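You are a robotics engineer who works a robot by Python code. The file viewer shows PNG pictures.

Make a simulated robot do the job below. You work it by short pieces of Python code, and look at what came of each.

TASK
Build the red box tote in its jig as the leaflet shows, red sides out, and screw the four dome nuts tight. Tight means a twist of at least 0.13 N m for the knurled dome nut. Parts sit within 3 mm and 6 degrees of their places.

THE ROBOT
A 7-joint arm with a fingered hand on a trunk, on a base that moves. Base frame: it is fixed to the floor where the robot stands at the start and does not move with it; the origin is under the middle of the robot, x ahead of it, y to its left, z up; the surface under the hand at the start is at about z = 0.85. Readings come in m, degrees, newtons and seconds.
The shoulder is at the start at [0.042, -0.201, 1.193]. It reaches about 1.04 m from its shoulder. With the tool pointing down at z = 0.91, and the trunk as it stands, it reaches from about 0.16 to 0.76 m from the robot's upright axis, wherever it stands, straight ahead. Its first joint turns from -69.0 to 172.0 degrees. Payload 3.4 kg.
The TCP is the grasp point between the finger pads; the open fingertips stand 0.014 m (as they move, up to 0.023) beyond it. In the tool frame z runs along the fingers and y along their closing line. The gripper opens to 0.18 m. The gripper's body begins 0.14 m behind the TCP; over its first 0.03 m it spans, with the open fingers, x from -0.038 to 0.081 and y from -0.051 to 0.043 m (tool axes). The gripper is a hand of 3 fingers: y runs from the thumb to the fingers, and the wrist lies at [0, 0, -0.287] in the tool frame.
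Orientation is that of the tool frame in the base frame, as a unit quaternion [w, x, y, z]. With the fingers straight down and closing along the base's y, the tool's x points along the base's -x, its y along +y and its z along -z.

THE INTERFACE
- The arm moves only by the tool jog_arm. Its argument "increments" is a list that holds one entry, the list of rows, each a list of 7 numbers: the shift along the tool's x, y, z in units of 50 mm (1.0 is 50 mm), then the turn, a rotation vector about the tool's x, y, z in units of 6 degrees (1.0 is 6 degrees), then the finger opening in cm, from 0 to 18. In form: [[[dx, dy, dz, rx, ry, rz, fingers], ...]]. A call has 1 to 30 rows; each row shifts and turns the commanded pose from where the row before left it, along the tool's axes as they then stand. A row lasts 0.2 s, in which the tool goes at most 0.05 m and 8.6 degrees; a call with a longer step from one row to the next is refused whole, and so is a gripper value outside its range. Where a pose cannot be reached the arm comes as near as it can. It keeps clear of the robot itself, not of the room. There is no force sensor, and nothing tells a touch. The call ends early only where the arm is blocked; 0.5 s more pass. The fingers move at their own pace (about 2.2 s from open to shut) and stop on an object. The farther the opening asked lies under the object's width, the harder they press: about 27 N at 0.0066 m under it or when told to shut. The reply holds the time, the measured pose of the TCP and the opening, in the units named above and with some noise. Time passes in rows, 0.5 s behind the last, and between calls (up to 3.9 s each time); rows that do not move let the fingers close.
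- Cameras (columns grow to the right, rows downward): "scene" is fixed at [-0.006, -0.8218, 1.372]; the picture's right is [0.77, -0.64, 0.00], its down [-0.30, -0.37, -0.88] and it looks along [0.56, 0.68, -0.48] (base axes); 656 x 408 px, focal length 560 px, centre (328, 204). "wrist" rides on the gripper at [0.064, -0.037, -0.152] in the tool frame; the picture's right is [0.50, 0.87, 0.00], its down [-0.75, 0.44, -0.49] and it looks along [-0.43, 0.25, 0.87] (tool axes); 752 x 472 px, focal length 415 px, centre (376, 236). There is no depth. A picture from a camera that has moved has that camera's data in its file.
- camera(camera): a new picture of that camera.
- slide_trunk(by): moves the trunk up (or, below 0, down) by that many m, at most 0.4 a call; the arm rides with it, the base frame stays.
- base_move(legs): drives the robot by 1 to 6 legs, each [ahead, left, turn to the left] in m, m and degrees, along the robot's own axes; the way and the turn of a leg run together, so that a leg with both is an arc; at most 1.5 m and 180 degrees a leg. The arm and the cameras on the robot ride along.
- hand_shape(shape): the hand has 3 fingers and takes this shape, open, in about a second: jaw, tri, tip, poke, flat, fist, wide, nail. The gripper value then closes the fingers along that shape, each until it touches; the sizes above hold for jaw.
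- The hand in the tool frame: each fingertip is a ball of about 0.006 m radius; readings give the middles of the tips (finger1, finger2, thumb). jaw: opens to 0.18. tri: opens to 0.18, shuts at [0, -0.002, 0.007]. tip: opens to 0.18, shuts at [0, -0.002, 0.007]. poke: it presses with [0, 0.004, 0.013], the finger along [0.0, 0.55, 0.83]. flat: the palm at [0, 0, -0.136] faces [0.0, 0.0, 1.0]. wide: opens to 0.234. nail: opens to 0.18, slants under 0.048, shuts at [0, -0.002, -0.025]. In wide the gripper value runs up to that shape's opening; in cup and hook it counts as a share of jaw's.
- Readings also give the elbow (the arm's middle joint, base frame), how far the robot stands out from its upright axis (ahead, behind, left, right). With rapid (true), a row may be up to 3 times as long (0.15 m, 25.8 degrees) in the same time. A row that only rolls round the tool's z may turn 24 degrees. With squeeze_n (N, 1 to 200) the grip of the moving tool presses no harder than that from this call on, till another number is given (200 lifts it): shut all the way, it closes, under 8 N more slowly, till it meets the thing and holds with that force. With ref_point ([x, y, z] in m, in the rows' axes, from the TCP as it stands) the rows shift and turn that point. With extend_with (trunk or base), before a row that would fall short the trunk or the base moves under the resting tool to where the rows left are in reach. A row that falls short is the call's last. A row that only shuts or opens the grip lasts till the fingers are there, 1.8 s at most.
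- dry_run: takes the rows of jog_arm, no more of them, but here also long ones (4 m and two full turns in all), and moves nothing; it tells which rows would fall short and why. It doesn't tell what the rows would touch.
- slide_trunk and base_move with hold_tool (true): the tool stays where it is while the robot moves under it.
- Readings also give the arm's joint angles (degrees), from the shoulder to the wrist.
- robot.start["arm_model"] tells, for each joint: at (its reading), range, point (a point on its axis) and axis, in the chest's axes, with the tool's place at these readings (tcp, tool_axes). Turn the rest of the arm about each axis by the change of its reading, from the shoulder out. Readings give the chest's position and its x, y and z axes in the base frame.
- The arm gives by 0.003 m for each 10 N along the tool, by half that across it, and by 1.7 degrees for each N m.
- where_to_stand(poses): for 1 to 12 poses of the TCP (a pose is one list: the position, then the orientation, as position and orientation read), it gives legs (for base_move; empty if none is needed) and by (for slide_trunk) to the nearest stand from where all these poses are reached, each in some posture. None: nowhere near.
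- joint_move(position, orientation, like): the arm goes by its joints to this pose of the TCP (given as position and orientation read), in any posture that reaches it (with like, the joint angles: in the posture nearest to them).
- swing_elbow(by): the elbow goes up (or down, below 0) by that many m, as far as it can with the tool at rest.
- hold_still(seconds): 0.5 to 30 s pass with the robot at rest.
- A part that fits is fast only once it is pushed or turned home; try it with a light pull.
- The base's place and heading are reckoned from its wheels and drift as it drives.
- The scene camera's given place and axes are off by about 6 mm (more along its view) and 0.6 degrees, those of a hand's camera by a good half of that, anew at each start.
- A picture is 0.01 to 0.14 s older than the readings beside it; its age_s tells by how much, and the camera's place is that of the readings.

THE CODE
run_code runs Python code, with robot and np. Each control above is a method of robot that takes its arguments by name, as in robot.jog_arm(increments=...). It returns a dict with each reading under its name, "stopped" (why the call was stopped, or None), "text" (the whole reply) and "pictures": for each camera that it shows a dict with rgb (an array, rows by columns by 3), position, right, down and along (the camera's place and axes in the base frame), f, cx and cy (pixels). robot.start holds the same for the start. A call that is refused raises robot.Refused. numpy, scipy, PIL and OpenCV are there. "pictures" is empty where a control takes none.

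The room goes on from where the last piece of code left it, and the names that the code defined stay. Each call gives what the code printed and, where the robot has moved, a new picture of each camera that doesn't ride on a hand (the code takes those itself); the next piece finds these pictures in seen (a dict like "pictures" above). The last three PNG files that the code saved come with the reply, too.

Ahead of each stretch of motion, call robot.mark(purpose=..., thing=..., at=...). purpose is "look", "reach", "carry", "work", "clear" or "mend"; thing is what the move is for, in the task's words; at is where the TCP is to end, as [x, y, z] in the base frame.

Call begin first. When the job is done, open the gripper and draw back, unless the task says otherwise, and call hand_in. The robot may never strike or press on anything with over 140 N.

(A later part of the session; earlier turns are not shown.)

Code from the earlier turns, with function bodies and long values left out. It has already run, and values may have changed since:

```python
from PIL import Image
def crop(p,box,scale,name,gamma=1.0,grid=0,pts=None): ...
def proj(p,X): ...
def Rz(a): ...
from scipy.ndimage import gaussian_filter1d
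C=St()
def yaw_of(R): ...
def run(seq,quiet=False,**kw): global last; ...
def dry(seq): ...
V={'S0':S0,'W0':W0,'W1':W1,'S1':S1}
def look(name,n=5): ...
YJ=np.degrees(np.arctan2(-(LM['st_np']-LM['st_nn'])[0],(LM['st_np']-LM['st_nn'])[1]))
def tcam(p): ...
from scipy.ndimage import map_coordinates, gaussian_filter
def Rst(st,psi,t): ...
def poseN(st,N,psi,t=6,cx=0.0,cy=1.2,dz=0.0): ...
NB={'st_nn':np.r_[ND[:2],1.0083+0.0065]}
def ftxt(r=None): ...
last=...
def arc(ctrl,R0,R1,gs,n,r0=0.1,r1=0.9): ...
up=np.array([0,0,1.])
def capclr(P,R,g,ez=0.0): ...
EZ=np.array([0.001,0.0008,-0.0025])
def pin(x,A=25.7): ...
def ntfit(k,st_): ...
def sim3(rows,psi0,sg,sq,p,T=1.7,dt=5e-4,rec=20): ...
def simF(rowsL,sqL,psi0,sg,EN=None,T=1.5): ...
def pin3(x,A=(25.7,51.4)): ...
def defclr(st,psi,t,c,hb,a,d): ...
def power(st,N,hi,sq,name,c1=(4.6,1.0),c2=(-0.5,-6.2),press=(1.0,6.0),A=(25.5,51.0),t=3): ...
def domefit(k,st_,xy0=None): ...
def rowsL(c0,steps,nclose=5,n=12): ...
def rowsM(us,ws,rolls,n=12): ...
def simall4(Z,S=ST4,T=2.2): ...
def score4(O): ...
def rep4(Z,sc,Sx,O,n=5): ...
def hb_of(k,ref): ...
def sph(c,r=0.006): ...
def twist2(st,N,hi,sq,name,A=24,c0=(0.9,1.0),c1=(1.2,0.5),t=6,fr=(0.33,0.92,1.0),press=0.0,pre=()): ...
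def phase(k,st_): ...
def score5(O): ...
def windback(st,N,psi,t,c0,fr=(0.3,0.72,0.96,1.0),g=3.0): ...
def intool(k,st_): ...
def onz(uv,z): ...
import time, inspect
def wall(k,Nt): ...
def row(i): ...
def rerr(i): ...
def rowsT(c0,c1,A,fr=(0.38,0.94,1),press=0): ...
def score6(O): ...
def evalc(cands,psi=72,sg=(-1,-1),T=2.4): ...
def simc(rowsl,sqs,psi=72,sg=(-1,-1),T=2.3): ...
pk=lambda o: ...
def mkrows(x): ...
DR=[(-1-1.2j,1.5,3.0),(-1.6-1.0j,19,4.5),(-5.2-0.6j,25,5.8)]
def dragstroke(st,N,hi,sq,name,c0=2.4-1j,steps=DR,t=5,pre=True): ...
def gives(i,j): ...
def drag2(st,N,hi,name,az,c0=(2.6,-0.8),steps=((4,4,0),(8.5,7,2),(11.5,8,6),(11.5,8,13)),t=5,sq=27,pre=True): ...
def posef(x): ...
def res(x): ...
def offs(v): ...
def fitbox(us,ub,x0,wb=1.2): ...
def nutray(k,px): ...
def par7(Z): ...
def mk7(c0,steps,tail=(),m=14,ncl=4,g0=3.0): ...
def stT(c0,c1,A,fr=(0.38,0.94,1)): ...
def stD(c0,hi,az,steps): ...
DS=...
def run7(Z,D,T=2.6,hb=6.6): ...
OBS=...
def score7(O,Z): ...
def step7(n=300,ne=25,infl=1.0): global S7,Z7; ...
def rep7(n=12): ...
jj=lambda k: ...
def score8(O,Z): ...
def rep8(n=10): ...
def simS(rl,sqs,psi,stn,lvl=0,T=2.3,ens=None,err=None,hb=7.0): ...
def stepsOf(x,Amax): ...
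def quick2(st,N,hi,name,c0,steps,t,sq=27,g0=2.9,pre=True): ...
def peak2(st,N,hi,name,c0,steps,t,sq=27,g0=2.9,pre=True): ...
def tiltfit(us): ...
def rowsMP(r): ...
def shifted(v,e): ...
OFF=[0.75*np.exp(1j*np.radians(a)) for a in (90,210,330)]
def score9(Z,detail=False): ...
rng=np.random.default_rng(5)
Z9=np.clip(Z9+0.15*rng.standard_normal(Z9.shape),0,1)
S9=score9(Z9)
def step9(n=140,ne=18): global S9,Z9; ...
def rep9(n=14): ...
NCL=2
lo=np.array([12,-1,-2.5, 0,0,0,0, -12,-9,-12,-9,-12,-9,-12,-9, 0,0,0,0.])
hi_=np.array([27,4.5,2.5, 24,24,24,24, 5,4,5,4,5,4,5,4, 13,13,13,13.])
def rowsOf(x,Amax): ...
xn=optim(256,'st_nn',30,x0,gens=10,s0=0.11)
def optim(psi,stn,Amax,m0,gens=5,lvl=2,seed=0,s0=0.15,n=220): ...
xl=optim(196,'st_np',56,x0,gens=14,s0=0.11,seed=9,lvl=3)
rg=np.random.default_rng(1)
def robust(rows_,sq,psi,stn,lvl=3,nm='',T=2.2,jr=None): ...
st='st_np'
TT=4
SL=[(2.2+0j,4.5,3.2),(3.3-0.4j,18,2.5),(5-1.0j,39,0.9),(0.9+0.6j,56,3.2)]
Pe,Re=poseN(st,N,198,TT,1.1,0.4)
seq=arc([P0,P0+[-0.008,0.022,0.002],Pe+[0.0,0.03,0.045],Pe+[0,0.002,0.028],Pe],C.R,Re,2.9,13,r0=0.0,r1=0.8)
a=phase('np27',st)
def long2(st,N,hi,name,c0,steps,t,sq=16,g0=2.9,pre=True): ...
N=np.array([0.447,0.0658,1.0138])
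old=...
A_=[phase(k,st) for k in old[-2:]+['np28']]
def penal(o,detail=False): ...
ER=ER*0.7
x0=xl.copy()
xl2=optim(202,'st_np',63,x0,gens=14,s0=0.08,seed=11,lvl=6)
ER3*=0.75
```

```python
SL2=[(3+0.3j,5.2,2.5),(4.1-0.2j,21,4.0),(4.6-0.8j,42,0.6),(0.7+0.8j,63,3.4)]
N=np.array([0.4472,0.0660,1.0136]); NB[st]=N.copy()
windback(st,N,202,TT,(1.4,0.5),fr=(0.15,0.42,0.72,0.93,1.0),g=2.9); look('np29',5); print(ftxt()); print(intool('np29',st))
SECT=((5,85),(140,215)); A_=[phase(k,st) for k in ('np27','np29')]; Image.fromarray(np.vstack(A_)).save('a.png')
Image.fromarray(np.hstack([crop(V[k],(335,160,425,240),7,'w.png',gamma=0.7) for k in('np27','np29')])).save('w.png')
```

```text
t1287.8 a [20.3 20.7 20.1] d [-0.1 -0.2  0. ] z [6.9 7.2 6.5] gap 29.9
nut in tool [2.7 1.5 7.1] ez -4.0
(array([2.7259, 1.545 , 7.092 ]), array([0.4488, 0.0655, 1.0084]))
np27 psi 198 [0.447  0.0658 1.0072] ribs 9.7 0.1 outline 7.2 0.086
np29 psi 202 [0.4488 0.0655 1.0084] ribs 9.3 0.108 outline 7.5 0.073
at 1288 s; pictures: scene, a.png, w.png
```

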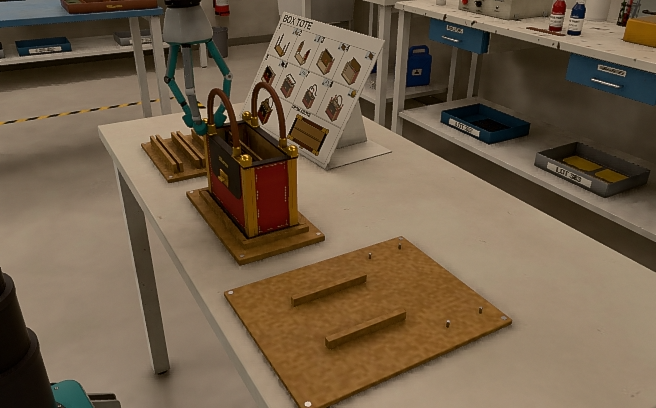

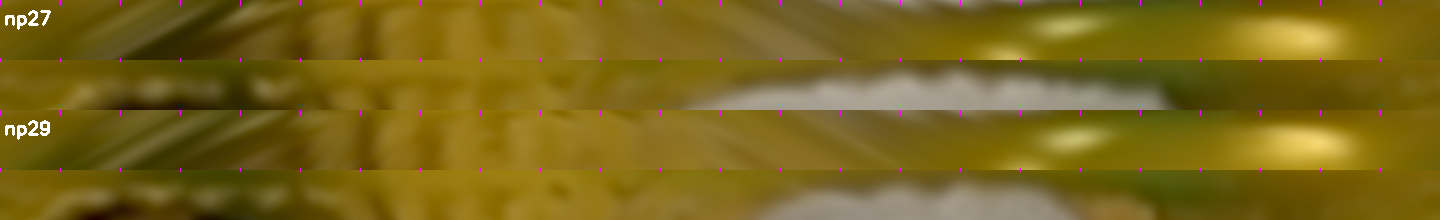

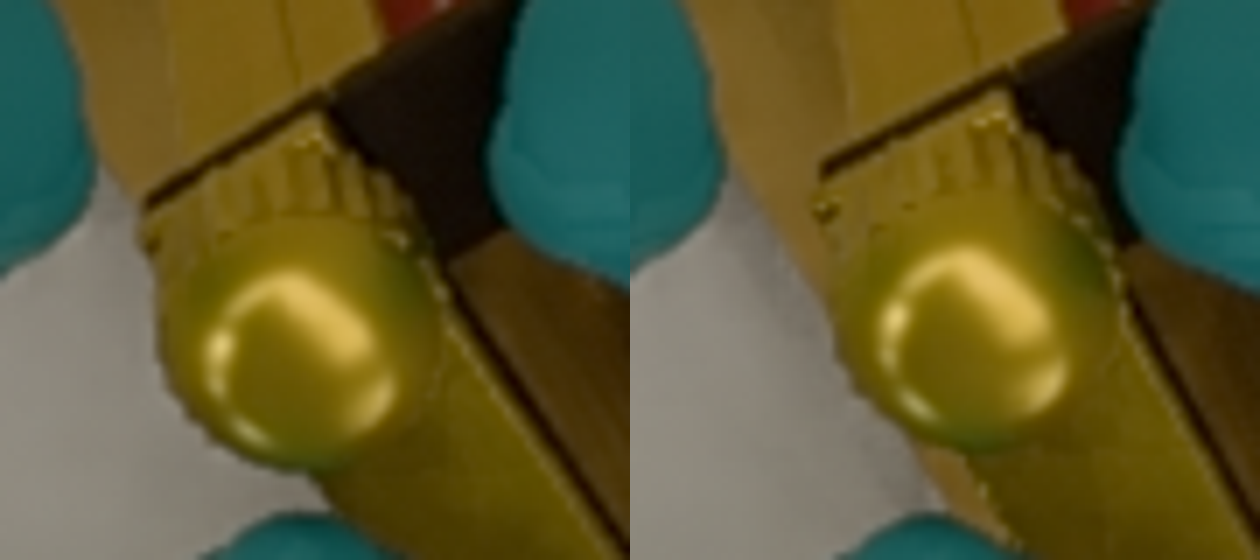

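```python
def recentre(st,k,hi,c0,t,hb=6.6,name=None,gain=1.0,g=2.9):
    global N
    q,Nt=intool(k,st); Nn=np.r_[Nt[:2],Nt[2]+hb/1000]; N=NB[st]+gain*(Nn-NB[st]); NB[st]=N.copy(); P,R=poseN(st,N,hi,t,c0.real,c0.imag)
    robot.mark(purpose='reach',thing='dome nut',at=[float(v) for v in P]); run([(P,R,g)],quiet=True); look(name,5); q,Nt=intool(name,st); print('hb %.1f'%((N[2]-Nt[2])*1000),ftxt()); return q,Nt
q,Nt=recentre(st,'np29',202,1.7+0.4j,TT,name='np30')
```

```text
nut in tool [2.7 1.5 7.1] ez -4.0
nut in tool [1.5 1.4 7.1] ez -4.6
hb 6.1 t1288.4 a [20.3 20.7 20.1] d [-0.1 -0.2  0. ] z [6.9 7.2 6.5] gap 29.9
at 1288 s; pictures: scene
```

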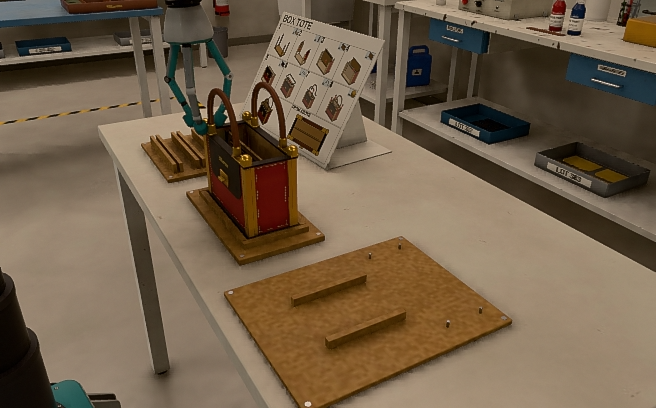

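```python
def rowsS(c0,s): return mk7(c0,s,[s[-1],(1.2,s[-1][1],0.3,3.0),(1.5,s[-1][1],0,3.0)],ncl=4,m=14)
NCL=4; robust(rowsS(1.5+1.4j,SL2),16,202,'st_np',lvl=6,nm='now',T=2.5); robust(rowsS(1.5+0.5j,SL2),16,202,'st_np',lvl=6,nm='ideal',T=2.5); NCL=2
N=np.r_[Nt[:2],N[2]]; NB[st]=N.copy()
def long3(st,N,hi,name,steps,t,sq=16,g0=2.9):
    P_=lambda c,A,p,g:poseN(st,N,hi-A,t,c.real,c.imag,dz=-p)+(g,); cl,Al,pl=steps[-1]
    seq=[(C.P.copy(),C.R.copy(),0)]+[P_(c,A,p,0) for c,A,p in steps]+[P_(cl,Al+0.5,pl,0),P_(1.2+0.4j,Al,0.3,g0),P_(1.5+0.3j,Al-1,0,g0)]
    robot.mark(purpose='work',thing='dome nut',at=[float(v) for v in seq[-1][0]]); t_=last['clock']
    run(seq,quiet=True,rapid=True,squeeze_n=sq); look(name,5); print(ftxt(),'dt %.1f'%(last['clock']-t_),last['chest position'])
    crop(V[name],(280,90,480,290),4,'w.png',gamma=0.7)
long3(st,N,202,'np31',SL2,TT)
print(intool('np31',st)); SECT=((-45,35),(110,200)); A_=[phase(k,st) for k in ('Y1r','np28','np31')]; Image.fromarray(np.vstack(A_)).save('a.png')
```

```text
now    slip 0.18 pk [ 84. 140. 173.] level [136. 148. 173.] dA [0.  1.6 6.3] tilt mm [ 2.7 26.8 33.8]
ideal  slip 0.07 pk [131. 153. 182.] level [139. 160. 189.] dA [0.  4.8 8.9] tilt mm [ 3.2  5.3 31. ]
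t1291.4 a [21.5 23.6 20.1] d [-0.8 -0.3  0. ] z [6.5 7.  6.5] gap 32.1 dt 3.0 [0.0269, 0.1729, 1.3185]
nut in tool [-0.8  0.7  6.9] ez -2.1
(array([-0.7854,  0.7261,  6.8535]), array([0.4469, 0.0657, 1.0065]))
Y1r psi 144 [0.447  0.0656 1.0064] ribs 11.8 0.064 outline 11.6 0.073
np28 psi 141 [0.4477 0.0663 1.0068] ribs 8.3 0.041 outline 8.5 0.07
np31 psi 140 [0.4469 0.0657 1.0065] ribs 10.1 0.045 outline 9.2 0.039
at 1291 s; pictures: scene, w.png, a.png
```

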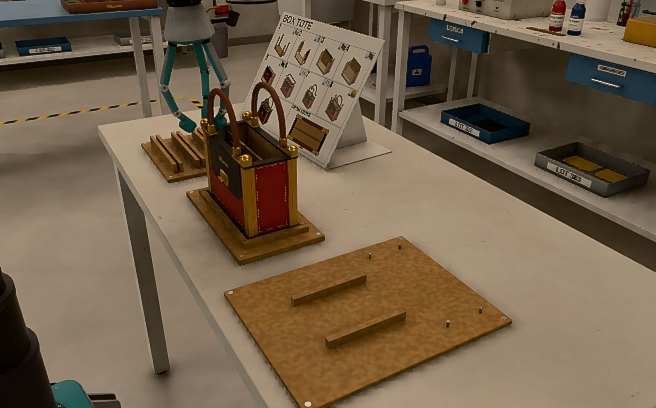

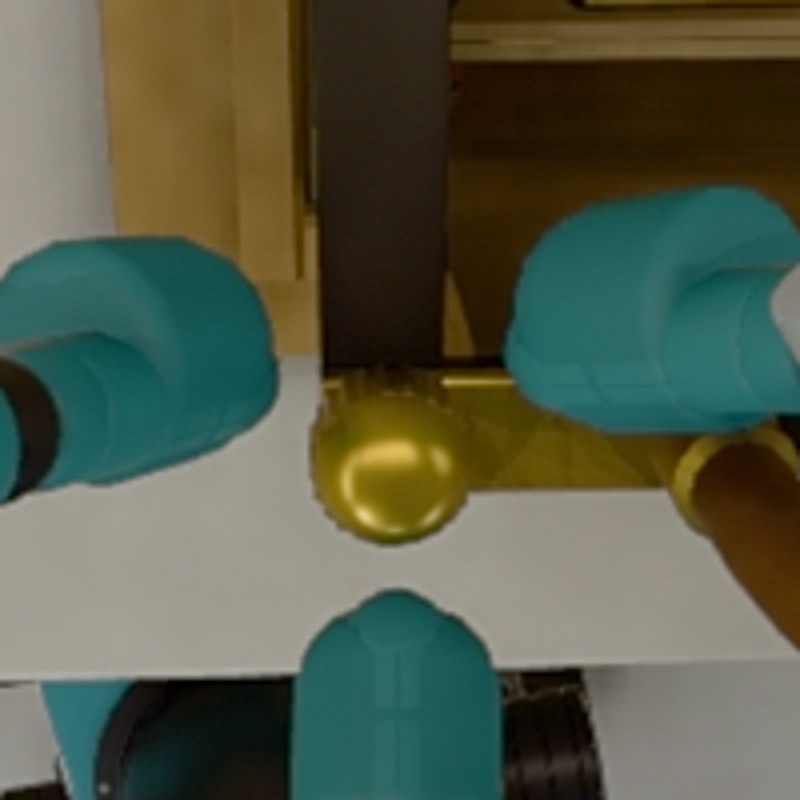

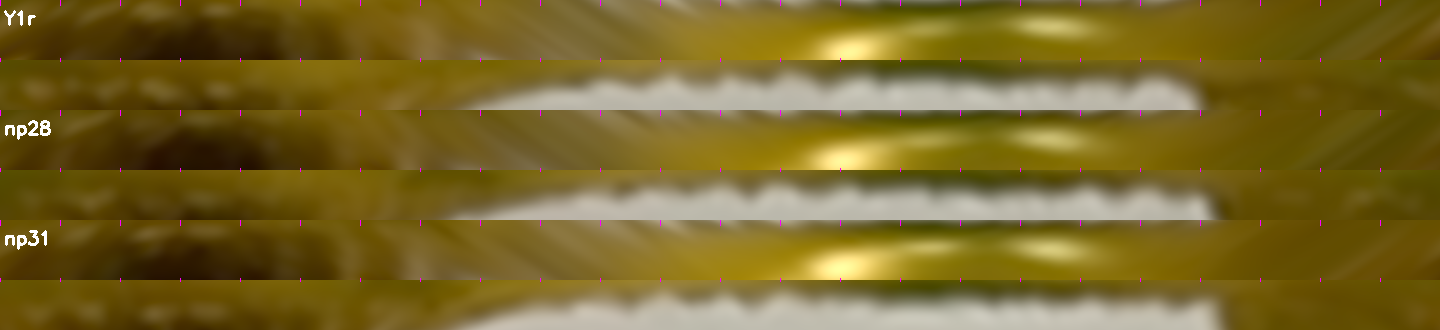

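```python
st='st_nn'; N=np.array([0.4140,-0.1240,1.0138]); TT=4
print([(psi,capclr(poseN(st,N,psi,TT,1.5,0.5)[0]+EZ,Rst(st,psi,TT),2.9)[[0,2]].tolist()) for psi in (264,260,256,208,202,198,194)])
Pe,Re=poseN(st,N,260,TT,1.5,0.4); P0=C.P.copy(); o_=Rz(YJ)@np.array([-1.,0,0]); y_=Rz(YJ)@np.array([0,1.,0])
ctrl=[P0,P0+up*0.055+y_*0.01,P0+up*0.075+o_*0.085,Pe+up*0.085+o_*0.085-y_*0.01,Pe+up*0.06-y_*0.01,Pe]
seq=arc(ctrl,C.R,Re,2.9,20,r0=0.12,r1=0.85)
for P,R,g in seq: print(P.round(4),round(yaw_of(R)%360),g,capclr(P+EZ,R,g))
dry(seq)
```

```text
[(264, [1.4, 3.8]), (260, [3.0, 6.1]), (256, [3.8, 8.4]), (208, [4.1, 12.1]), (202, [3.1, 8.8]), (198, [2.4, 6.5]), (194, [0.5, 4.2])]
[0.4475 0.0671 1.0276] 140 2.9 [ 4.8  6.6  6.4 81.6]
[0.4461 0.0682 1.035 ] 140 2.9 [ 9.1 10.   5.9 88.9]
[0.4427 0.0689 1.0435] 143 2.9 [15.5 15.2  5.9 96.9]
[0.4367 0.068  1.0526] 148 2.9 [ 23.   22.5   6.2 104.9]
[0.4281 0.0643 1.0616] 155 2.9 [ 30.4  30.5   5.6 112.5]
[0.4174 0.0564 1.0702] 163 2.9 [ 38.   40.6   4.1 119. ]
[0.4055 0.0434 1.0776] 172 2.9 [ 46.5  53.6   2.7 124.4]
[0.3939 0.025  1.0835] 182 2.9 [ 55.4  69.9   2.7 128.7]
[0.3841 0.0021 1.0875] 193 2.9 [ 67.4  89.1   3.6 131.8]
[ 0.3775 -0.0236  1.0893] 203 2.9 [ 77.2 103.    4.8 133.6]
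[ 0.3748 -0.0497  1.0886] 214 2.9 [ 66.3  84.5   5.7 133.3]
[ 0.376  -0.0739  1.0856] 224 2.9 [ 56.8  68.2   6.4 131.8]
[ 0.3806 -0.0942  1.0802] 233 2.9 [ 49.3  54.5   7.3 126.1]
[ 0.3874 -0.1094  1.0729] 242 2.9 [ 41.1  43.2   7.9 119.2]
[ 0.3948 -0.1194  1.064 ] 249 2.9 [ 33.4  33.6   7.6 111.1]
[ 0.4017 -0.1249  1.0543] 255 2.9 [ 25.5  23.4   6.6 102.3]
[ 0.4071 -0.1272  1.0444] 260 2.9 [17.3 14.7  5.3 93.4]
[ 0.4106 -0.1274  1.0351] 260 2.9 [10.3  8.5  6.4 83.5]
[ 0.4124 -0.1266  1.027 ] 260 2.9 [ 5.8  5.5  6.5 75.3]
[ 0.4129 -0.1257  1.0207] 260 2.9 [ 3.1  5.   6.2 69.1]
20 rows: every row is in reach
fingertips at the last pose, as now bent (base frame): [[0.428, -0.108, 1.014], [0.424, -0.146, 1.012], [0.395, -0.122, 1.012]]
at 1291 s; pictures: scene
```

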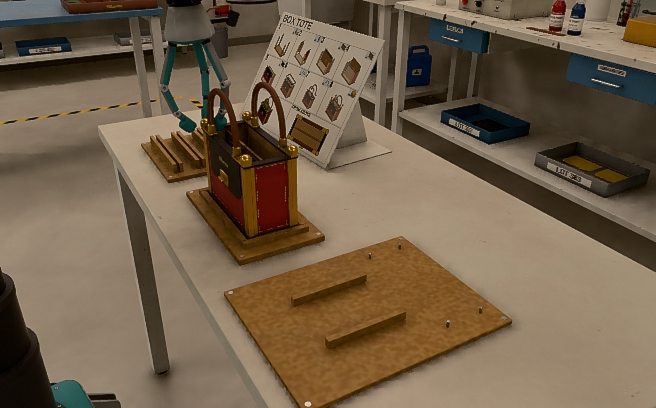

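```python
ctrl=[P0,P0+up*0.06+y_*0.025,P0+up*0.10+o_*0.115+y_*0.03,Pe+up*0.10+o_*0.125-y_*0.02,Pe+up*0.065-y_*0.018,Pe]
seq=arc(ctrl,C.R,Re,2.9,20,r0=0.12,r1=0.85); cl_=np.array([capclr(P+EZ,R,g) for P,R,g in seq]); print(cl_[:,2],cl_.min(0),max(np.linalg.norm(seq[i+1][0]-seq[i][0]) for i in range(19)))
assert cl_[:,2].min()>5.5 and cl_[2:-2,2].min()>8 and cl_[:,:2].min()>2
dry(seq); NB[st]=N.copy(); robot.mark(purpose='reach',thing='dome nut',at=[float(v) for v in Pe])
run(seq,quiet=True,rapid=True); look('nn30',5); print(ftxt()); print(intool('nn30',st))
TB0=0; SECT=((65,145),(195,285)); a=phase('nn30',st); Image.fromarray(a).save('a.png')
crop(V['nn30'],(280,90,480,290),4,'w.png',gamma=0.7); pass
```

```text
[ 7.1  7.6  9.5 13.2 17.3 21.2 24.6 27.5 29.5 30.2 29.2 26.4 22.4 17.7 13.   8.8  6.1  6.8  6.8  6.2] [ 3.1  5.   6.1 69.1] 0.029643521398193543
Traceback (most recent call last):
  File "code596", line 3, in <module>
    assert cl_[:,2].min()>5.5 and cl_[2:-2,2].min()>8 and cl_[:,:2].min()>2
           ^^^^^^^^^^^^^^^^^^^^^^^^^^^^^^^^^^^^^^^^^^^^^^^^^^^^^^^^^^^^^^^^
AssertionError
at 1291 s; pictures: none, as the robot has not moved
```

```python
dry(seq); NB[st]=N.copy(); robot.mark(purpose='reach',thing='dome nut',at=[float(v) for v in Pe])
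run(seq,quiet=True,rapid=True); look('nn30',5); print(ftxt()); print(intool('nn30',st))
TB0=0; SECT=((65,145),(195,285)); a=phase('nn30',st); Image.fromarray(a).save('a.png')
crop(V['nn30'],(280,90,480,290),4,'w.png',gamma=0.7); pass
```

```text
20 rows: every row is in reach
fingertips at the last pose, as now bent (base frame): [[0.429, -0.108, 1.014], [0.424, -0.146, 1.012], [0.395, -0.121, 1.011]]
t1295.9 a [21.5 20.8 20.1] d [-0.8  0.4  0. ] z [6.5 7.2 6.5] gap 30.0
nut in tool [1.2 1.8 7.1] ez -2.5
(array([1.1915, 1.8165, 7.0549]), array([ 0.4153, -0.1245,  1.0069]))
nn30 psi 260 [ 0.4153 -0.1245  1.0069] ribs 7.7 0.079 outline 6.2 0.042
at 1296 s; pictures: scene, a.png, w.png
```

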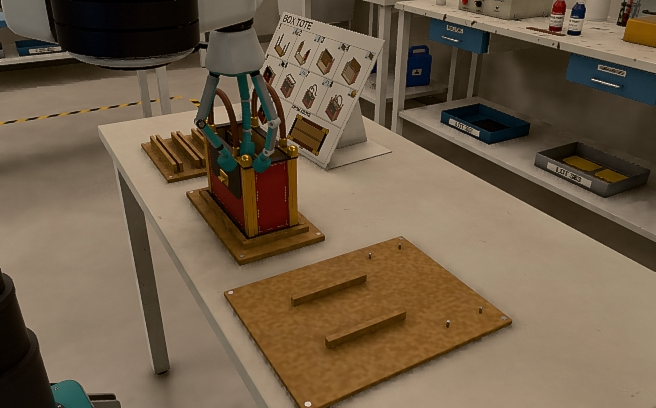

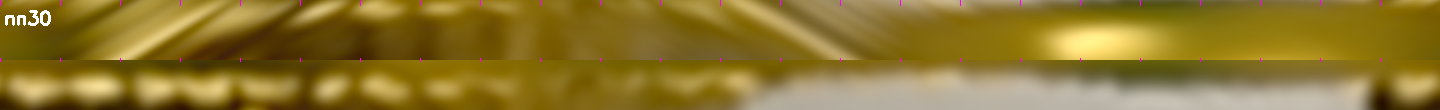

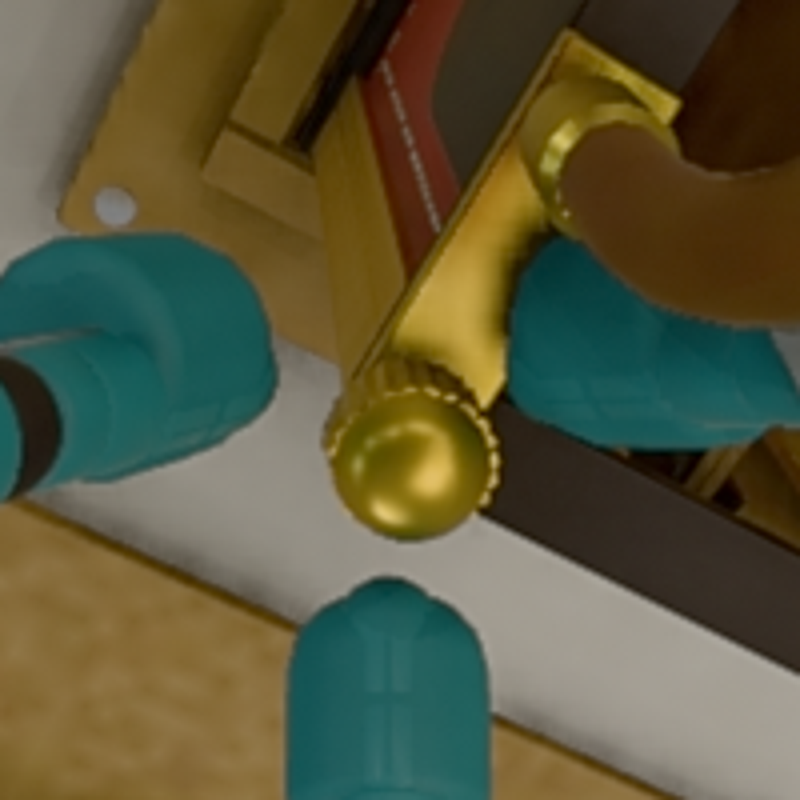

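```python
def dots_(k,st_,sec):
    W=V[k]; tc=tcam(W); P,R=W['cmd']; Nt=domefit(k,st_)[0]; tb=np.radians(np.arange(sec[0]-20,sec[1]+20,0.25)); s=0
    for r in np.arange(0.0080,0.0093,0.0001):
        U=proj(tc,(Nt+np.c_[r*np.cos(tb),r*np.sin(tb),0.0084+0*tb]-P)@R); s=s+np.log(map_coordinates(W['rgb'][...,0],[U[:,1]-.5,U[:,0]-.5],order=3).clip(1,255)+10)/13
    s=(s-gaussian_filter1d(s,30))[80:-80]; tb=tb[80:-80]; F=(s*np.hanning(len(s))*np.exp(24j*tb)).sum(); print(k,'dots',sec,round(np.degrees(np.angle(F))/24%15,1),round(abs(F)/len(s)*4,3))
dots_('nn30',st,(-10,60)); dots_('nn30',st,(40,120))
q,Nt=recentre(st,'nn30',260,1.7+0.4j,TT,name='nn31',gain=1.2); dots_('nn31',st,(-10,60)); dots_('nn31',st,(40,120)); phase('nn31',st); pass
```

```text
nn30 dots (-10, 60) 8.8 0.195
nn30 dots (40, 120) 7.5 0.153
nut in tool [1.2 1.8 7.1] ez -2.5
nut in tool [ 1.2 -0.3  6.9] ez -2.4
hb 6.6 t1296.9 a [21.6 20.8 20.1] d [0.9 0.4 0. ] z [6.9 7.2 6.5] gap 29.7
nn31 dots (-10, 60) 9.1 0.155
nn31 dots (40, 120) 5.0 0.049
nn31 psi 260 [ 0.4148 -0.125   1.0068] ribs 7.0 0.059 outline 7.1 0.072
at 1297 s; pictures: scene
```

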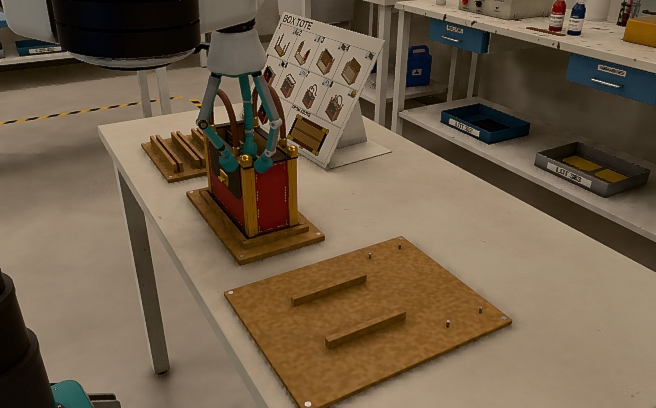

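```python
N=np.r_[Nt[:2],N[2]]; NB[st]=N.copy()
SL3=[(2.8+0.2j,5,2.5),(3.9-0.1j,20,3.6),(4.5-0.5j,40.5,0.8),(0.3+1.0j,60,3.4)]
long3(st,N,260,'nn32',SL3,TT); print(intool('nn32',st))
SECT=((10,90),(170,260)); a=phase('nn32',st); dots_('nn32',st,(-10,60)); Image.fromarray(a).save('a.png')
```

```text
t1300.1 a [22.  21.3 23.7] d [-0.7 -1.2 -0.1] z [6.3 7.1 6.7] gap 33.3 dt 3.2 [0.0246, 0.1696, 1.324]
nut in tool [ 2.6 -2.   7.1] ez -2.8
(array([ 2.5948, -2.0187,  7.1133]), array([ 0.415 , -0.1224,  1.0072]))
nn32 psi 201 [ 0.415  -0.1224  1.0072] ribs 5.5 0.033 outline 3.5 0.077
nn32 dots (-10, 60) 4.6 0.066
at 1300 s; pictures: scene, w.png, a.png
```

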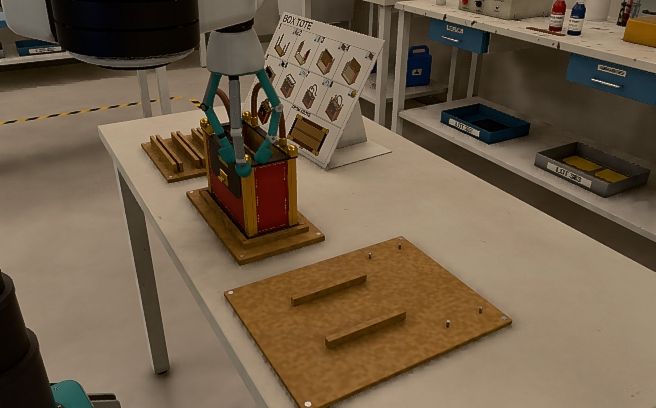

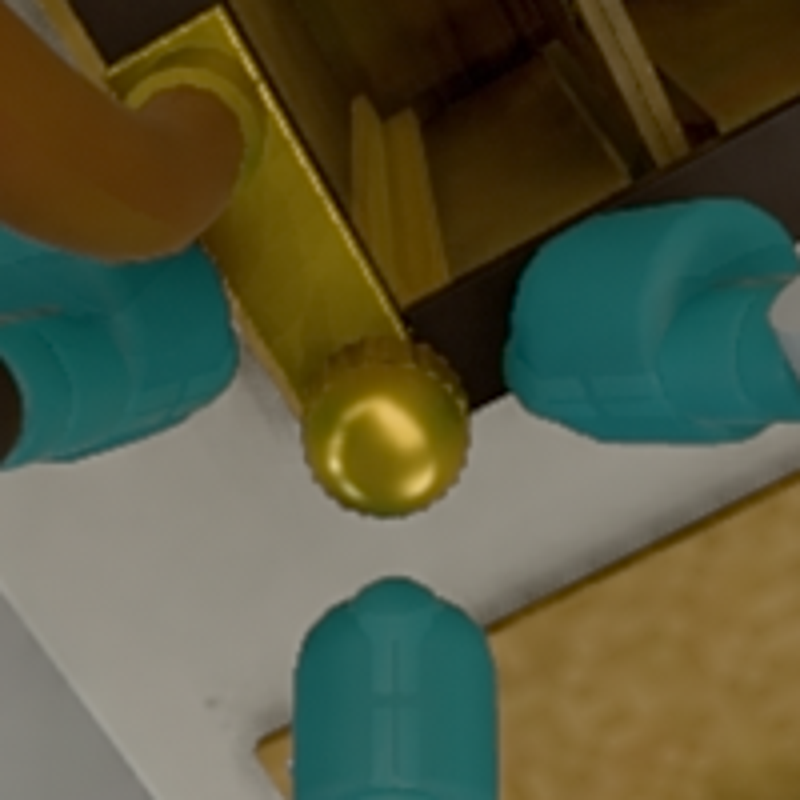

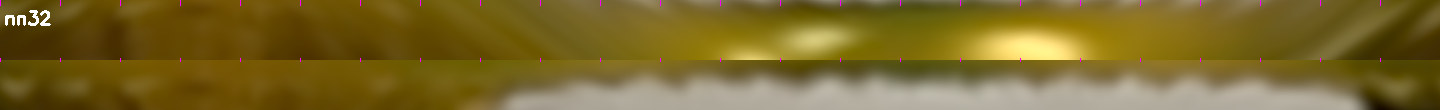

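```python
N=np.array([0.4150,-0.1228,1.0137]); NB[st]=N.copy()
windback(st,N,254,TT,(2.5,0.3),fr=(0.2,0.55,0.87,1.0),g=2.9); look('nn33',5); print(ftxt(),last['chest position']); print(intool('nn33',st))
SECT=((65,145),(195,285)); A_=[phase(k,st) for k in('nn30','nn31','nn33')]; Image.fromarray(np.vstack(A_)).save('a.png'); dots_('nn33',st,(-10,60)); dots_('nn33',st,(40,120))
```

```text
t1301.7 a [22.  21.3 21.8] d [-0.7 -1.2  0.3] z [6.3 7.1 7.5] gap 30.8 [0.0247, 0.1697, 1.324]
nut in tool [2.5 0.3 7. ] ez -2.3
(array([2.5138, 0.2924, 7.0004]), array([ 0.415 , -0.1228,  1.0067]))
nn30 psi 260 [ 0.4153 -0.1245  1.0069] ribs 7.7 0.079 outline 6.2 0.042
nn31 psi 260 [ 0.4148 -0.125   1.0068] ribs 7.0 0.059 outline 7.1 0.072
nn33 psi 254 [ 0.415  -0.1228  1.0067] ribs 5.2 0.056 outline 4.2 0.063
nn33 dots (-10, 60) 4.7 0.098
nn33 dots (40, 120) 3.3 0.1
at 1302 s; pictures: scene, a.png
```

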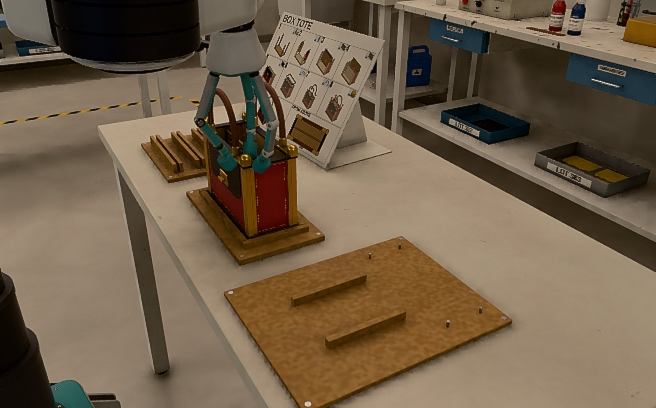

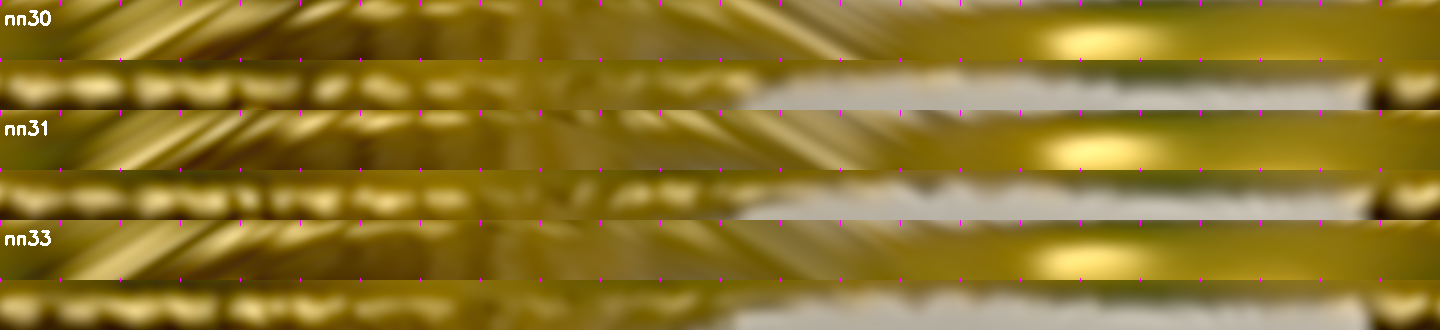

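```python
t0=time.time(); NCL=3; lo_s,hi_s=lo.copy(),hi_.copy(); lo[1:3]=[2.45,0.25]; hi_[1:3]=[2.55,0.35]
x0=xn.copy(); x0[1:3]=[2.5,0.3]
xn3=optim(254,'st_nn',40,x0,gens=10,s0=0.08,seed=12,lvl=5); lo,hi_=lo_s,hi_s
robust(rowsOf(xn3,40),xn3[0],254,'st_nn',lvl=3,nm='xn3',T=2.4)
robust(mk7(2.5+0.3j,[(c+0.6j,A,p) for c,A,p in DR],[(DR[-1][0]+0.6j,25,5.8),(0.5,25,1,3.0),(1,25,0,3.0)],ncl=4),27,254,'st_nn',lvl=3,nm='a-like',T=2.4)
```

```text
st_nn 254 best 3.1 [26.9  2.5  0.3] [((0.6+1.3j), 0.1, 3.9), ((-3.4+0.5j), 0.3, 3.1), ((-5.9+2.7j), 25.1, 3.3), ((-7.1+2.6j), 39.3, 7.2)]
  dA [9.8 3.7 2.2 0.  0.  1.4 6.  7.1 6.1 2.8] pk [172. 163. 145. 136. 133. 149. 155. 176. 156. 156.] pen [[0. 0. 0. 0. 0. 0. 0.]] 42s
xn3    slip 0.16 pk [115. 152. 169.] level [124. 151. 168.] dA [0.  5.5 9.1] tilt mm [ 1.6 10.2 24.1]
a-like slip 0.16 pk [ 91. 132. 151.] level [116. 134. 152.] dA [0.  2.2 4.8] tilt mm [ 1.8 16.7 24.5]
at 1302 s; pictures: none, as the robot has not moved
```

```python
def quick3(st,N,hi,name,c0,steps,t,sq=27,g0=2.9,ncl=3):
    P_=lambda c,A,p,g:poseN(st,N,hi-A,t,c.real,c.imag,dz=-p)+(g,); cl,Al,pl=steps[-1]
    seq=[P_(c0,0.15*(i+1),0.1*(i+1),0) for i in range(ncl)]+[P_(c,A,p,0) for c,A,p in steps]+[P_(cl,Al+0.6,pl,0),P_(0.5+0.5j,Al+0.6,0.5,g0),P_(1.5+0.3j,Al,0,g0)]
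    robot.mark(purpose='work',thing='dome nut',at=[float(v) for v in seq[-1][0]]); t_=last['clock']
    run(seq,quiet=True,rapid=True,squeeze_n=sq); look(name,5); print(ftxt(),'dt %.1f'%(last['clock']-t_),last['chest position'])
    crop(V[name],(280,90,480,290),4,'w.png',gamma=0.7)
SD=[(0.6+1.1j,0.6,3.6),(-3.6+0.6j,1.2,3.6),(-5.9+2.5j,23,3.8),(-6.6+2.5j,32,6.0)]
N=np.array([0.415,-0.1228,1.0137]); quick3(st,N,254,'nn34',2.5+0.3j,SD,TT); print(intool('nn34',st))
SECT=((35,115),(180,270)); A_=[phase(k,st) for k in('nn32','nn33','nn34')]; Image.fromarray(np.vstack(A_)).save('a.png'); dots_('nn34',st,(-10,60))
```

```text
t1304.4 a [20.9 22.2 21.8] d [-0.3  0.1  0.3] z [6.8 6.3 7.5] gap 29.0 dt 2.7 [0.0248, 0.1684, 1.321]
nut in tool [ 0.8 -0.7  6.9] ez -1.1
(array([ 0.7847, -0.6603,  6.9421]), array([ 0.4138, -0.1226,  1.0055]))
nn32 psi 201 [ 0.415  -0.1224  1.0072] ribs 5.7 0.026 outline 3.4 0.069
nn33 psi 254 [ 0.415  -0.1228  1.0067] ribs 12.4 0.041 outline 3.4 0.059
nn34 psi 222 [ 0.4138 -0.1226  1.0055] ribs 13.5 0.043 outline 14.3 0.071
nn34 dots (-10, 60) 0.1 0.105
at 1304 s; pictures: scene, w.png, a.png
```

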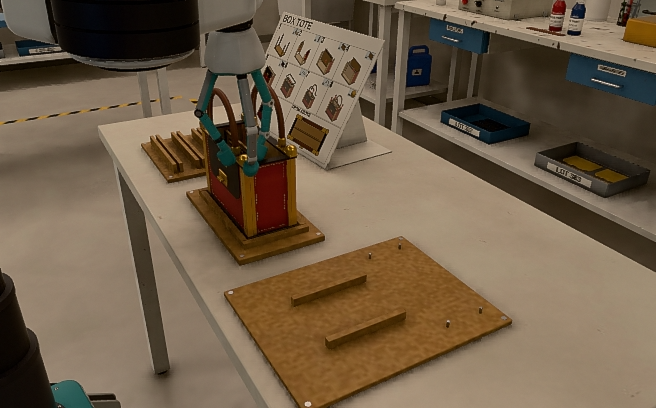

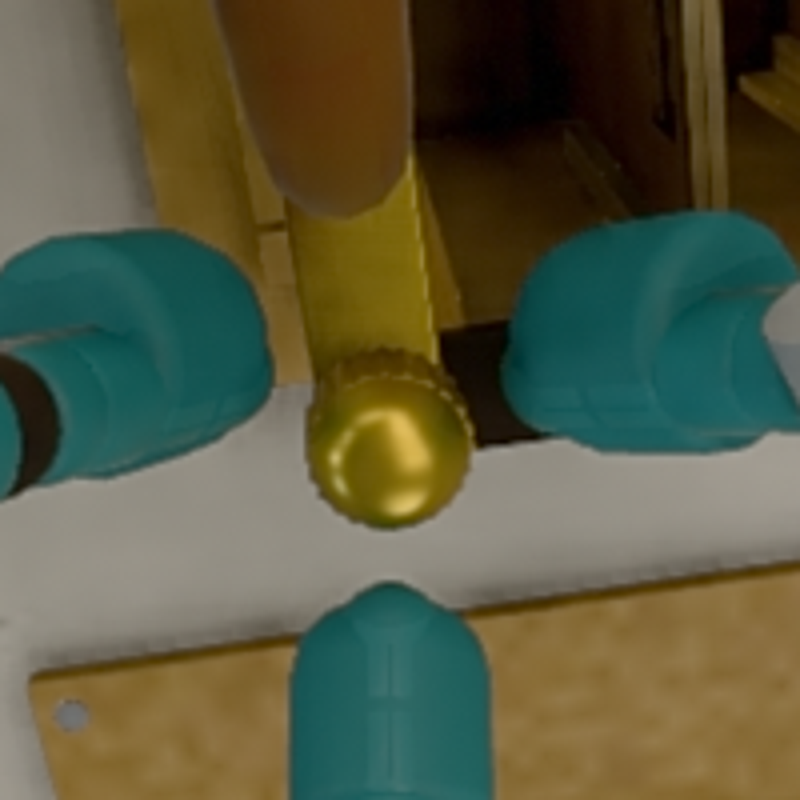

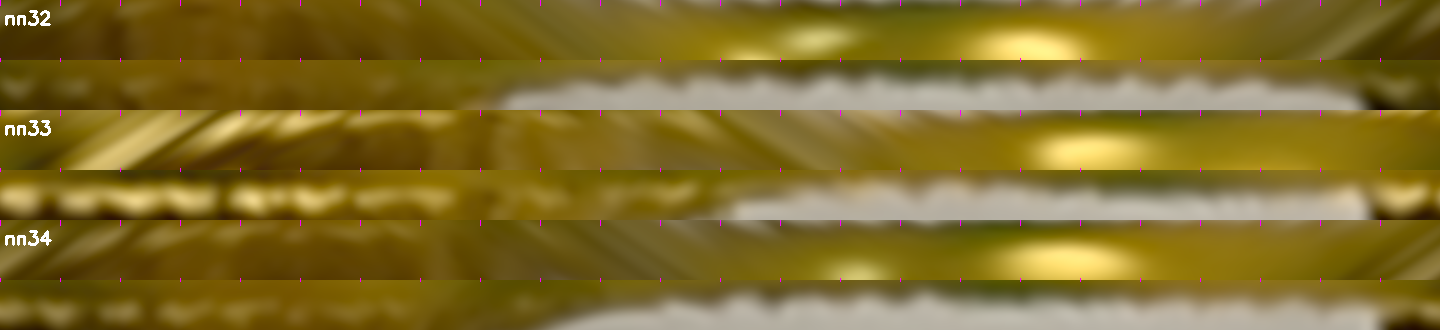

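```python
t0=time.time()
tl_=lambda s:[(s[-1][0],s[-1][1]+.5,s[-1][2]),(1.0,s[-1][1],0.4,3.0),(1.5,s[-1][1],0,3.0)]
DS['e']=(mk7(1.0+0.4j,SL,tl_(SL)),198,'st_np',16,7,4); DS['f']=(mk7(1.5+1.4j,SL2,tl_(SL2)),202,'st_np',16,7,4)
DS['g']=(mk7(1.2-0.3j,SL3,tl_(SL3)),260,'st_nn',16,0.5,4); DS['h']=(mk7(2.5+0.3j,SD,tl_(SD),ncl=3),254,'st_nn',27,3.5,4)
DS['d']=DS['d'][:4]+(4,4); DS['c']=DS['c'][:4]+(4,4)
for k in 'KIL': DS.pop(k,None); OBS.pop(k,None)
DS3={(k,i):shifted(v,e*(0.6 if k in 'gh' else 1)) for k,v in DS.items() for i,e in enumerate(OFF)}
src=inspect.getsource(score9).replace("; SS.append(S)","\n        for k,m_,w_ in(('e',0,1),('f',0,1),('g',3,2),('h',4.3,2),('d',3,0.3)): S[k+'A']=w_*hub((O[k][-1,:,1]-O[k][0,:,1]-m_)/1.7)\n        SS.append(S)")
exec(src)
Z9=Z9[np.argsort(S9)[:300:3]]; Z9=np.vstack([Z9,np.clip(Z9[:50]+0.12*rng.standard_normal((50,14)),0,1)]); S9=score9(Z9); print(np.sort(S9)[:6].round(1),time.time()-t0)
for _ in range(3): step9()
```

```text
[61.4 62.3 63.1 63.2 63.3 63.4] 19.699551582336426
[60.8 61.5 63.7] 38s
[59.8 61.  63.2] 56s
[59.8 60.6 61.5] 76s
at 1304 s; pictures: none, as the robot has not moved
```

```python
t0=time.time()
for _ in range(3): step9()
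Zb=Z9[np.argsort(S9)[:40:3]]; sc_,S,O3=score9(Zb,True); p=par7(Zb)
for i in range(len(Zb)):
    l0=8+p['sig'][i]*p['A0'][i]; print('%.1f'%sc_[i],' '.join('%s %.2f'%(k,v[i]) for k,v in p.items()),'|',' '.join('%s:%.0f'%(k,S[k][i]) for k in('a','b','eA','fA','gA','hA','dA')),'| lvl0 %.0f +7.5 %.0f +12 %.0f'%(l0,l0+7.5*p['sig'][i],l0+12*p['sig'][i]),' '.join('%s %s'%(k,'/'.join('%.0f'%O3[k,j][:,i,0].max() for j in range(3))) for k in 'gh'))
```

```text
[59.8 60.6 61.3] 22s
[59.8 60.4 61. ] 44s
[59.8 60.4 60.9] 66s
59.8 mu 0.43 v0 0.27 k 1.56 kr 2.17 ct 0.04 fs 1.12 ff 1.06 Kn 8.34 W 10.00 kzf 8.40 tr 0.40 sig 8.45 A0 9.85 ta 0.09 | a:15 b:5 eA:0 fA:0 gA:2 hA:1 dA:1 | lvl0 91 +7.5 155 +12 193 g 133/126/145 h 150/146/171
60.3 mu 0.42 v0 0.31 k 1.68 kr 1.69 ct 0.04 fs 1.25 ff 1.08 Kn 9.00 W 10.00 kzf 12.00 tr 0.70 sig 10.00 A0 8.00 ta 0.64 | a:14 b:5 eA:-0 fA:-0 gA:1 hA:1 dA:0 | lvl0 88 +7.5 163 +12 208 g 135/130/153 h 158/158/83
60.5 mu 0.41 v0 0.20 k 1.70 kr 2.60 ct 0.04 fs 1.23 ff 1.08 Kn 9.00 W 10.00 kzf 12.00 tr 0.70 sig 10.00 A0 8.00 ta 0.14 | a:14 b:5 eA:0 fA:0 gA:2 hA:1 dA:0 | lvl0 88 +7.5 163 +12 208 g 141/132/154 h 155/155/174
60.7 mu 0.44 v0 0.33 k 1.53 kr 2.31 ct 0.04 fs 1.09 ff 1.03 Kn 7.83 W 8.69 kzf 6.57 tr 0.19 sig 7.89 A0 9.96 ta 0.08 | a:12 b:4 eA:0 fA:0 gA:4 hA:1 dA:0 | lvl0 87 +7.5 146 +12 181 g 137/129/147 h 150/145/167
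60.8 mu 0.41 v0 0.23 k 1.58 kr 3.83 ct 0.04 fs 1.22 ff 1.02 Kn 8.96 W 10.00 kzf 10.00 tr 0.68 sig 9.41 A0 8.00 ta 0.11 | a:12 b:5 eA:0 fA:0 gA:3 hA:1 dA:0 | lvl0 83 +7.5 154 +12 196 g 136/129/149 h 155/152/173
60.9 mu 0.42 v0 0.27 k 1.74 kr 1.60 ct 0.04 fs 1.25 ff 1.08 Kn 8.93 W 10.00 kzf 11.58 tr 0.70 sig 10.00 A0 8.00 ta 0.49 | a:14 b:5 eA:0 fA:0 gA:2 hA:1 dA:0 | lvl0 88 +7.5 163 +12 208 g 141/134/157 h 155/155/172
61.0 mu 0.37 v0 0.22 k 1.50 kr 4.00 ct 0.04 fs 1.25 ff 0.97 Kn 8.97 W 10.00 kzf 9.80 tr 0.70 sig 9.07 A0 8.11 ta 0.16 | a:13 b:5 eA:-0 fA:-0 gA:1 hA:1 dA:0 | lvl0 81 +7.5 149 +12 190 g 126/118/141 h 148/143/108
61.0 mu 0.43 v0 0.24 k 1.61 kr 1.83 ct 0.04 fs 1.13 ff 1.00 Kn 8.82 W 9.40 kzf 5.23 tr 0.16 sig 9.55 A0 8.00 ta 0.16 | a:13 b:5 eA:0 fA:0 gA:5 hA:1 dA:0 | lvl0 84 +7.5 156 +12 199 g 146/137/157 h 152/147/171
61.1 mu 0.43 v0 0.36 k 1.61 kr 1.19 ct 0.04 fs 1.08 ff 1.01 Kn 7.72 W 8.46 kzf 4.47 tr 0.18 sig 7.10 A0 11.96 ta 0.11 | a:14 b:5 eA:0 fA:0 gA:5 hA:1 dA:1 | lvl0 93 +7.5 146 +12 178 g 141/133/151 h 141/137/159
61.3 mu 0.41 v0 0.36 k 1.58 kr 2.88 ct 0.04 fs 1.17 ff 1.03 Kn 9.00 W 9.02 kzf 9.37 tr 0.36 sig 9.41 A0 8.00 ta 0.14 | a:12 b:5 eA:0 fA:0 gA:3 hA:1 dA:0 | lvl0 83 +7.5 154 +12 196 g 138/129/150 h 154/150/174
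61.3 mu 0.41 v0 0.25 k 1.70 kr 4.00 ct 0.04 fs 1.16 ff 1.08 Kn 8.54 W 9.83 kzf 12.00 tr 0.70 sig 7.81 A0 10.90 ta 0.16 | a:12 b:5 eA:0 fA:0 gA:2 hA:1 dA:0 | lvl0 93 +7.5 152 +12 187 g 138/128/152 h 152/148/172
61.4 mu 0.43 v0 0.43 k 1.65 kr 2.56 ct 0.04 fs 1.25 ff 1.08 Kn 9.00 W 9.96 kzf 12.00 tr 0.70 sig 10.00 A0 8.00 ta 0.28 | a:14 b:5 eA:-0 fA:0 gA:1 hA:0 dA:0 | lvl0 88 +7.5 163 +12 208 g 137/130/153 h 158/158/172
61.5 mu 0.41 v0 0.32 k 1.61 kr 1.59 ct 0.04 fs 1.25 ff 1.06 Kn 9.00 W 10.00 kzf 12.00 tr 0.70 sig 10.00 A0 8.00 ta 0.38 | a:15 b:5 eA:-0 fA:-0 gA:1 hA:1 dA:0 | lvl0 88 +7.5 163 +12 208 g 131/125/147 h 154/153/170
61.6 mu 0.43 v0 0.50 k 1.53 kr 3.20 ct 0.04 fs 1.09 ff 1.03 Kn 7.97 W 8.34 kzf 6.57 tr 0.22 sig 8.09 A0 9.74 ta 0.08 | a:12 b:4 eA:0 fA:0 gA:3 hA:1 dA:0 | lvl0 87 +7.5 148 +12 184 g 136/128/146 h 150/145/167
at 1304 s; pictures: none, as the robot has not moved
```

```python
t0=time.time(); B9=Z9[np.argsort(S9)[[0,3,9,12,18,21,24,39]]]; EN=B9[[0,1,2,3,4,5,6,7,0,1]]; ER=np.r_[0.65*np.exp(1j*np.radians(np.arange(0,360,45))),0,0]
EN3=np.tile(Z9[np.argsort(S9)[:40]],(4,1)); ER3=0.6*(rg.standard_normal(160)+1j*rg.standard_normal(160)); NCL=3
x0=xn3.copy(); x0[8:15:2]+=[0.5,0.8,0.5,1.0]
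xi2=optim(266,'st_pn',36,x0,gens=10,s0=0.08,seed=13,lvl=5); robust(rowsOf(xi2,36),xi2[0],266,'st_pn',lvl=4,nm='xi2',T=2.4)
robust(rowsOf(xn3,40),27,254,'st_nn',lvl=4,nm='xn3',T=2.4); robust(rowsOf(xl2,63),xl2[0],22,'st_pn',lvl=4,nm='xl2',T=2.4)
```

```text
st_pn 266 best 5.0 [27.   2.6  0.7] [((-2.8+1.1j), 0.1, 4.3), ((-7.6+0.7j), 0.5, 2.6), ((-7.4+3.4j), 23.0, 5.9), ((-0+3.1j), 36.0, 6.3)]
  dA [6.8 4.9 2.4 1.6 1.1 1.5 3.9 7.3 3.2 4.1] pk [191. 187. 145. 145. 137. 147. 156. 186. 160. 179.] pen [[0. 0. 0. 0. 0. 0. 0.]] 52s
xi2    slip 0.19 pk [ 98. 157. 185.] level [126. 157. 185.] dA [0.  3.6 6.9] tilt mm [ 1.5 25.  30. ]
xn3    slip 0.28 pk [ 94. 148. 168.] level [124. 148. 168.] dA [0.  2.6 5.1] tilt mm [ 1.7 12.  21.2]
xl2    slip 0.10 pk [110. 141. 159.] level [125. 144. 162.] dA [0.  2.2 4.8] tilt mm [ 2.1  5.4 31.1]
at 1304 s; pictures: none, as the robot has not moved
```

```python
t0=time.time()
xl3=optim(22,'st_pn',63,xl2,gens=9,s0=0.08,seed=14,lvl=5); robust(rowsOf(xl3,63),xl3[0],22,'st_pn',lvl=4,nm='xl3',T=2.4)
x0=np.array([25,2.6,0.3, 1,2,14,10, 1,0,-2,-1.5,-4,-2,-4.5,-2, 5,7,8,9])
xo6=optim(346,'st_pn',28,x0,gens=7,s0=0.1,seed=15,lvl=5); robust(rowsOf(xo6,28),xo6[0],346,'st_pn',lvl=4,nm='xo6',T=2.4)
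```

```text
st_pn 22 best 2.5 [14.8  1.4  0.2] [((2.3-0.3j), 6.7, 3.4), ((3.9+1.2j), 19.5, 4.9), ((6.1-0.6j), 40.1, 0.4), ((1.4+1.5j), 63.0, 3.1)]
  dA [2.2 1.6 3.  0.8 0.  2.  4.5 3.3 2.  1.1] pk [152. 154. 150. 138. 119. 152. 161. 154. 150. 150.] pen [[0. 0. 0. 0. 0. 0. 0.]] 53s
xl3    slip 0.12 pk [109. 145. 163.] level [126. 146. 165.] dA [0.  2.6 5. ] tilt mm [ 1.7  8.7 30.6]
st_pn 346 best 0.8 [26.9  2.4  0.9] [((0.1-1.1j), 0.4, 5.8), ((-3.5+0.1j), 0.8, 8.0), ((-4.4+0.9j), 15.8, 10.2), ((-3.5-2.5j), 27.4, 8.4)]
  dA [2.3 1.6 0.  0.  0.  0.  0.2 2.7 0.  1. ] pk [153. 154. 120. 121. 113. 123. 130. 149. 132. 148.] pen [[0. 0. 0. 0. 0. 0. 0.]] 99s
xo6    slip 0.23 pk [ 84. 131. 154.] level [121. 132. 154.] dA [0.  0.9 3.4] tilt mm [ 2.5 30.3 34.4]
at 1304 s; pictures: none, as the robot has not moved
```

```python
t0=time.time()
def rws(c0,s,ncl=3,hold=True): return mk7(c0,s,([(s[-1][0],s[-1][1]+3,s[-1][2])] if hold else [])+[(0.5+1j,s[-1][1]+3,0.5,3.0),(1.5,s[-1][1]+3,0,3.0)],ncl=ncl,m=14)
VAR={'A':(2.6+0.7j,[(-2.8+1.1j,0.3,4.3),(-7.6+0.7j,0.8,3.5),(-7.4+3.4j,20,5.9)]),
     'B':(2.6+0.7j,[(-2.8+1.1j,0.3,4.3),(-7.0+0.9j,2,5.5),(-7.0+2.6j,14,6.5)]),
     'C':(3.0+0.7j,[(-2.5+1.1j,0.3,4.3),(-7.0+0.9j,2,5.5),(-7.0+2.9j,17,6.5)]),
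     'D':(2.6+0.3j,[(-2.8+1.3j,0.3,4.3),(-7.0+1.3j,2,5.0),(-7.0+3.2j,17,6.0)]),
     'E':(2.6+1.1j,[(-2.8+1.3j,0.3,4.3),(-7.0+1.0j,2,5.0),(-7.0+3.0j,17,6.0)])}
for nm,(c0,s) in VAR.items():
    for ncl in (2,3):
        robust(rws(c0,s,ncl),27,265,'st_pn',lvl=4,nm=nm+'%d in'%ncl,T=2.1,jr=41+10*ncl)
    robust(rws(c0,s,3),27,258,'st_nn',lvl=4,nm=nm+'3 nn',T=2.1,jr=71)
print(time.time()-t0)
```

```text
A2 in  slip 0.14 pk [102. 158. 187.] level [127. 158. 187.] dA [0.  3.8 6.9] tilt mm [ 1.1 12.  18.7]
A3 in  slip 0.16 pk [ 94. 157. 186.] level [126. 157. 186.] dA [0.  3.5 6.9] tilt mm [ 1.1 11.1 17.5]
A3 nn  slip 0.17 pk [ 90. 156. 186.] level [126. 156. 186.] dA [0.  3.4 6.9] tilt mm [ 1.2 17.7 18.5]
B2 in  slip 0.14 pk [102. 154. 182.] level [126. 154. 182.] dA [0.  3.4 6.5] tilt mm [ 0.7 13.8 18.1]
B3 in  slip 0.16 pk [ 94. 153. 180.] level [125. 153. 180.] dA [0.  3.  6.2] tilt mm [ 0.7 12.8 17.4]
B3 nn  slip 0.17 pk [ 90. 152. 182.] level [125. 152. 182.] dA [0.  3.  6.5] tilt mm [ 0.7 20.  21.3]
C2 in  slip 0.28 pk [ 82. 163. 191.] level [122. 163. 191.] dA [0.  4.2 7.8] tilt mm [ 0.7 13.7 18.8]
C3 in  slip 0.32 pk [ 75. 158. 188.] level [121. 158. 188.] dA [0.  3.6 7.4] tilt mm [ 0.8 12.2 17.4]
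C3 nn  slip 0.31 pk [ 74. 161. 191.] level [121. 161. 191.] dA [0.  3.8 7.6] tilt mm [ 0.7 19.  20.3]
D2 in  slip 0.18 pk [ 96. 160. 186.] level [125. 160. 186.] dA [0.  3.7 7.2] tilt mm [ 0.7 12.8 17. ]
D3 in  slip 0.24 pk [ 87. 156. 182.] level [123. 156. 182.] dA [0.  3.3 6.8] tilt mm [ 0.7 11.9 14.1]
D3 nn  slip 0.24 pk [ 88. 157. 184.] level [123. 156. 183.] dA [0.  3.3 6.9] tilt mm [ 0.8 19.  19.6]
E2 in  slip 0.14 pk [ 89. 151. 183.] level [125. 151. 183.] dA [0.  2.8 6.1] tilt mm [ 0.7 13.3 17. ]
E3 in  slip 0.17 pk [ 77. 150. 181.] level [125. 150. 181.] dA [0.  2.8 6. ] tilt mm [ 0.7 12.9 17.3]
E3 nn  slip 0.17 pk [ 79. 151. 184.] level [125. 151. 184.] dA [0.  2.8 6.2] tilt mm [ 0.7 14.7 19.1]
23.733124256134033
at 1304 s; pictures: none, as the robot has not moved
```

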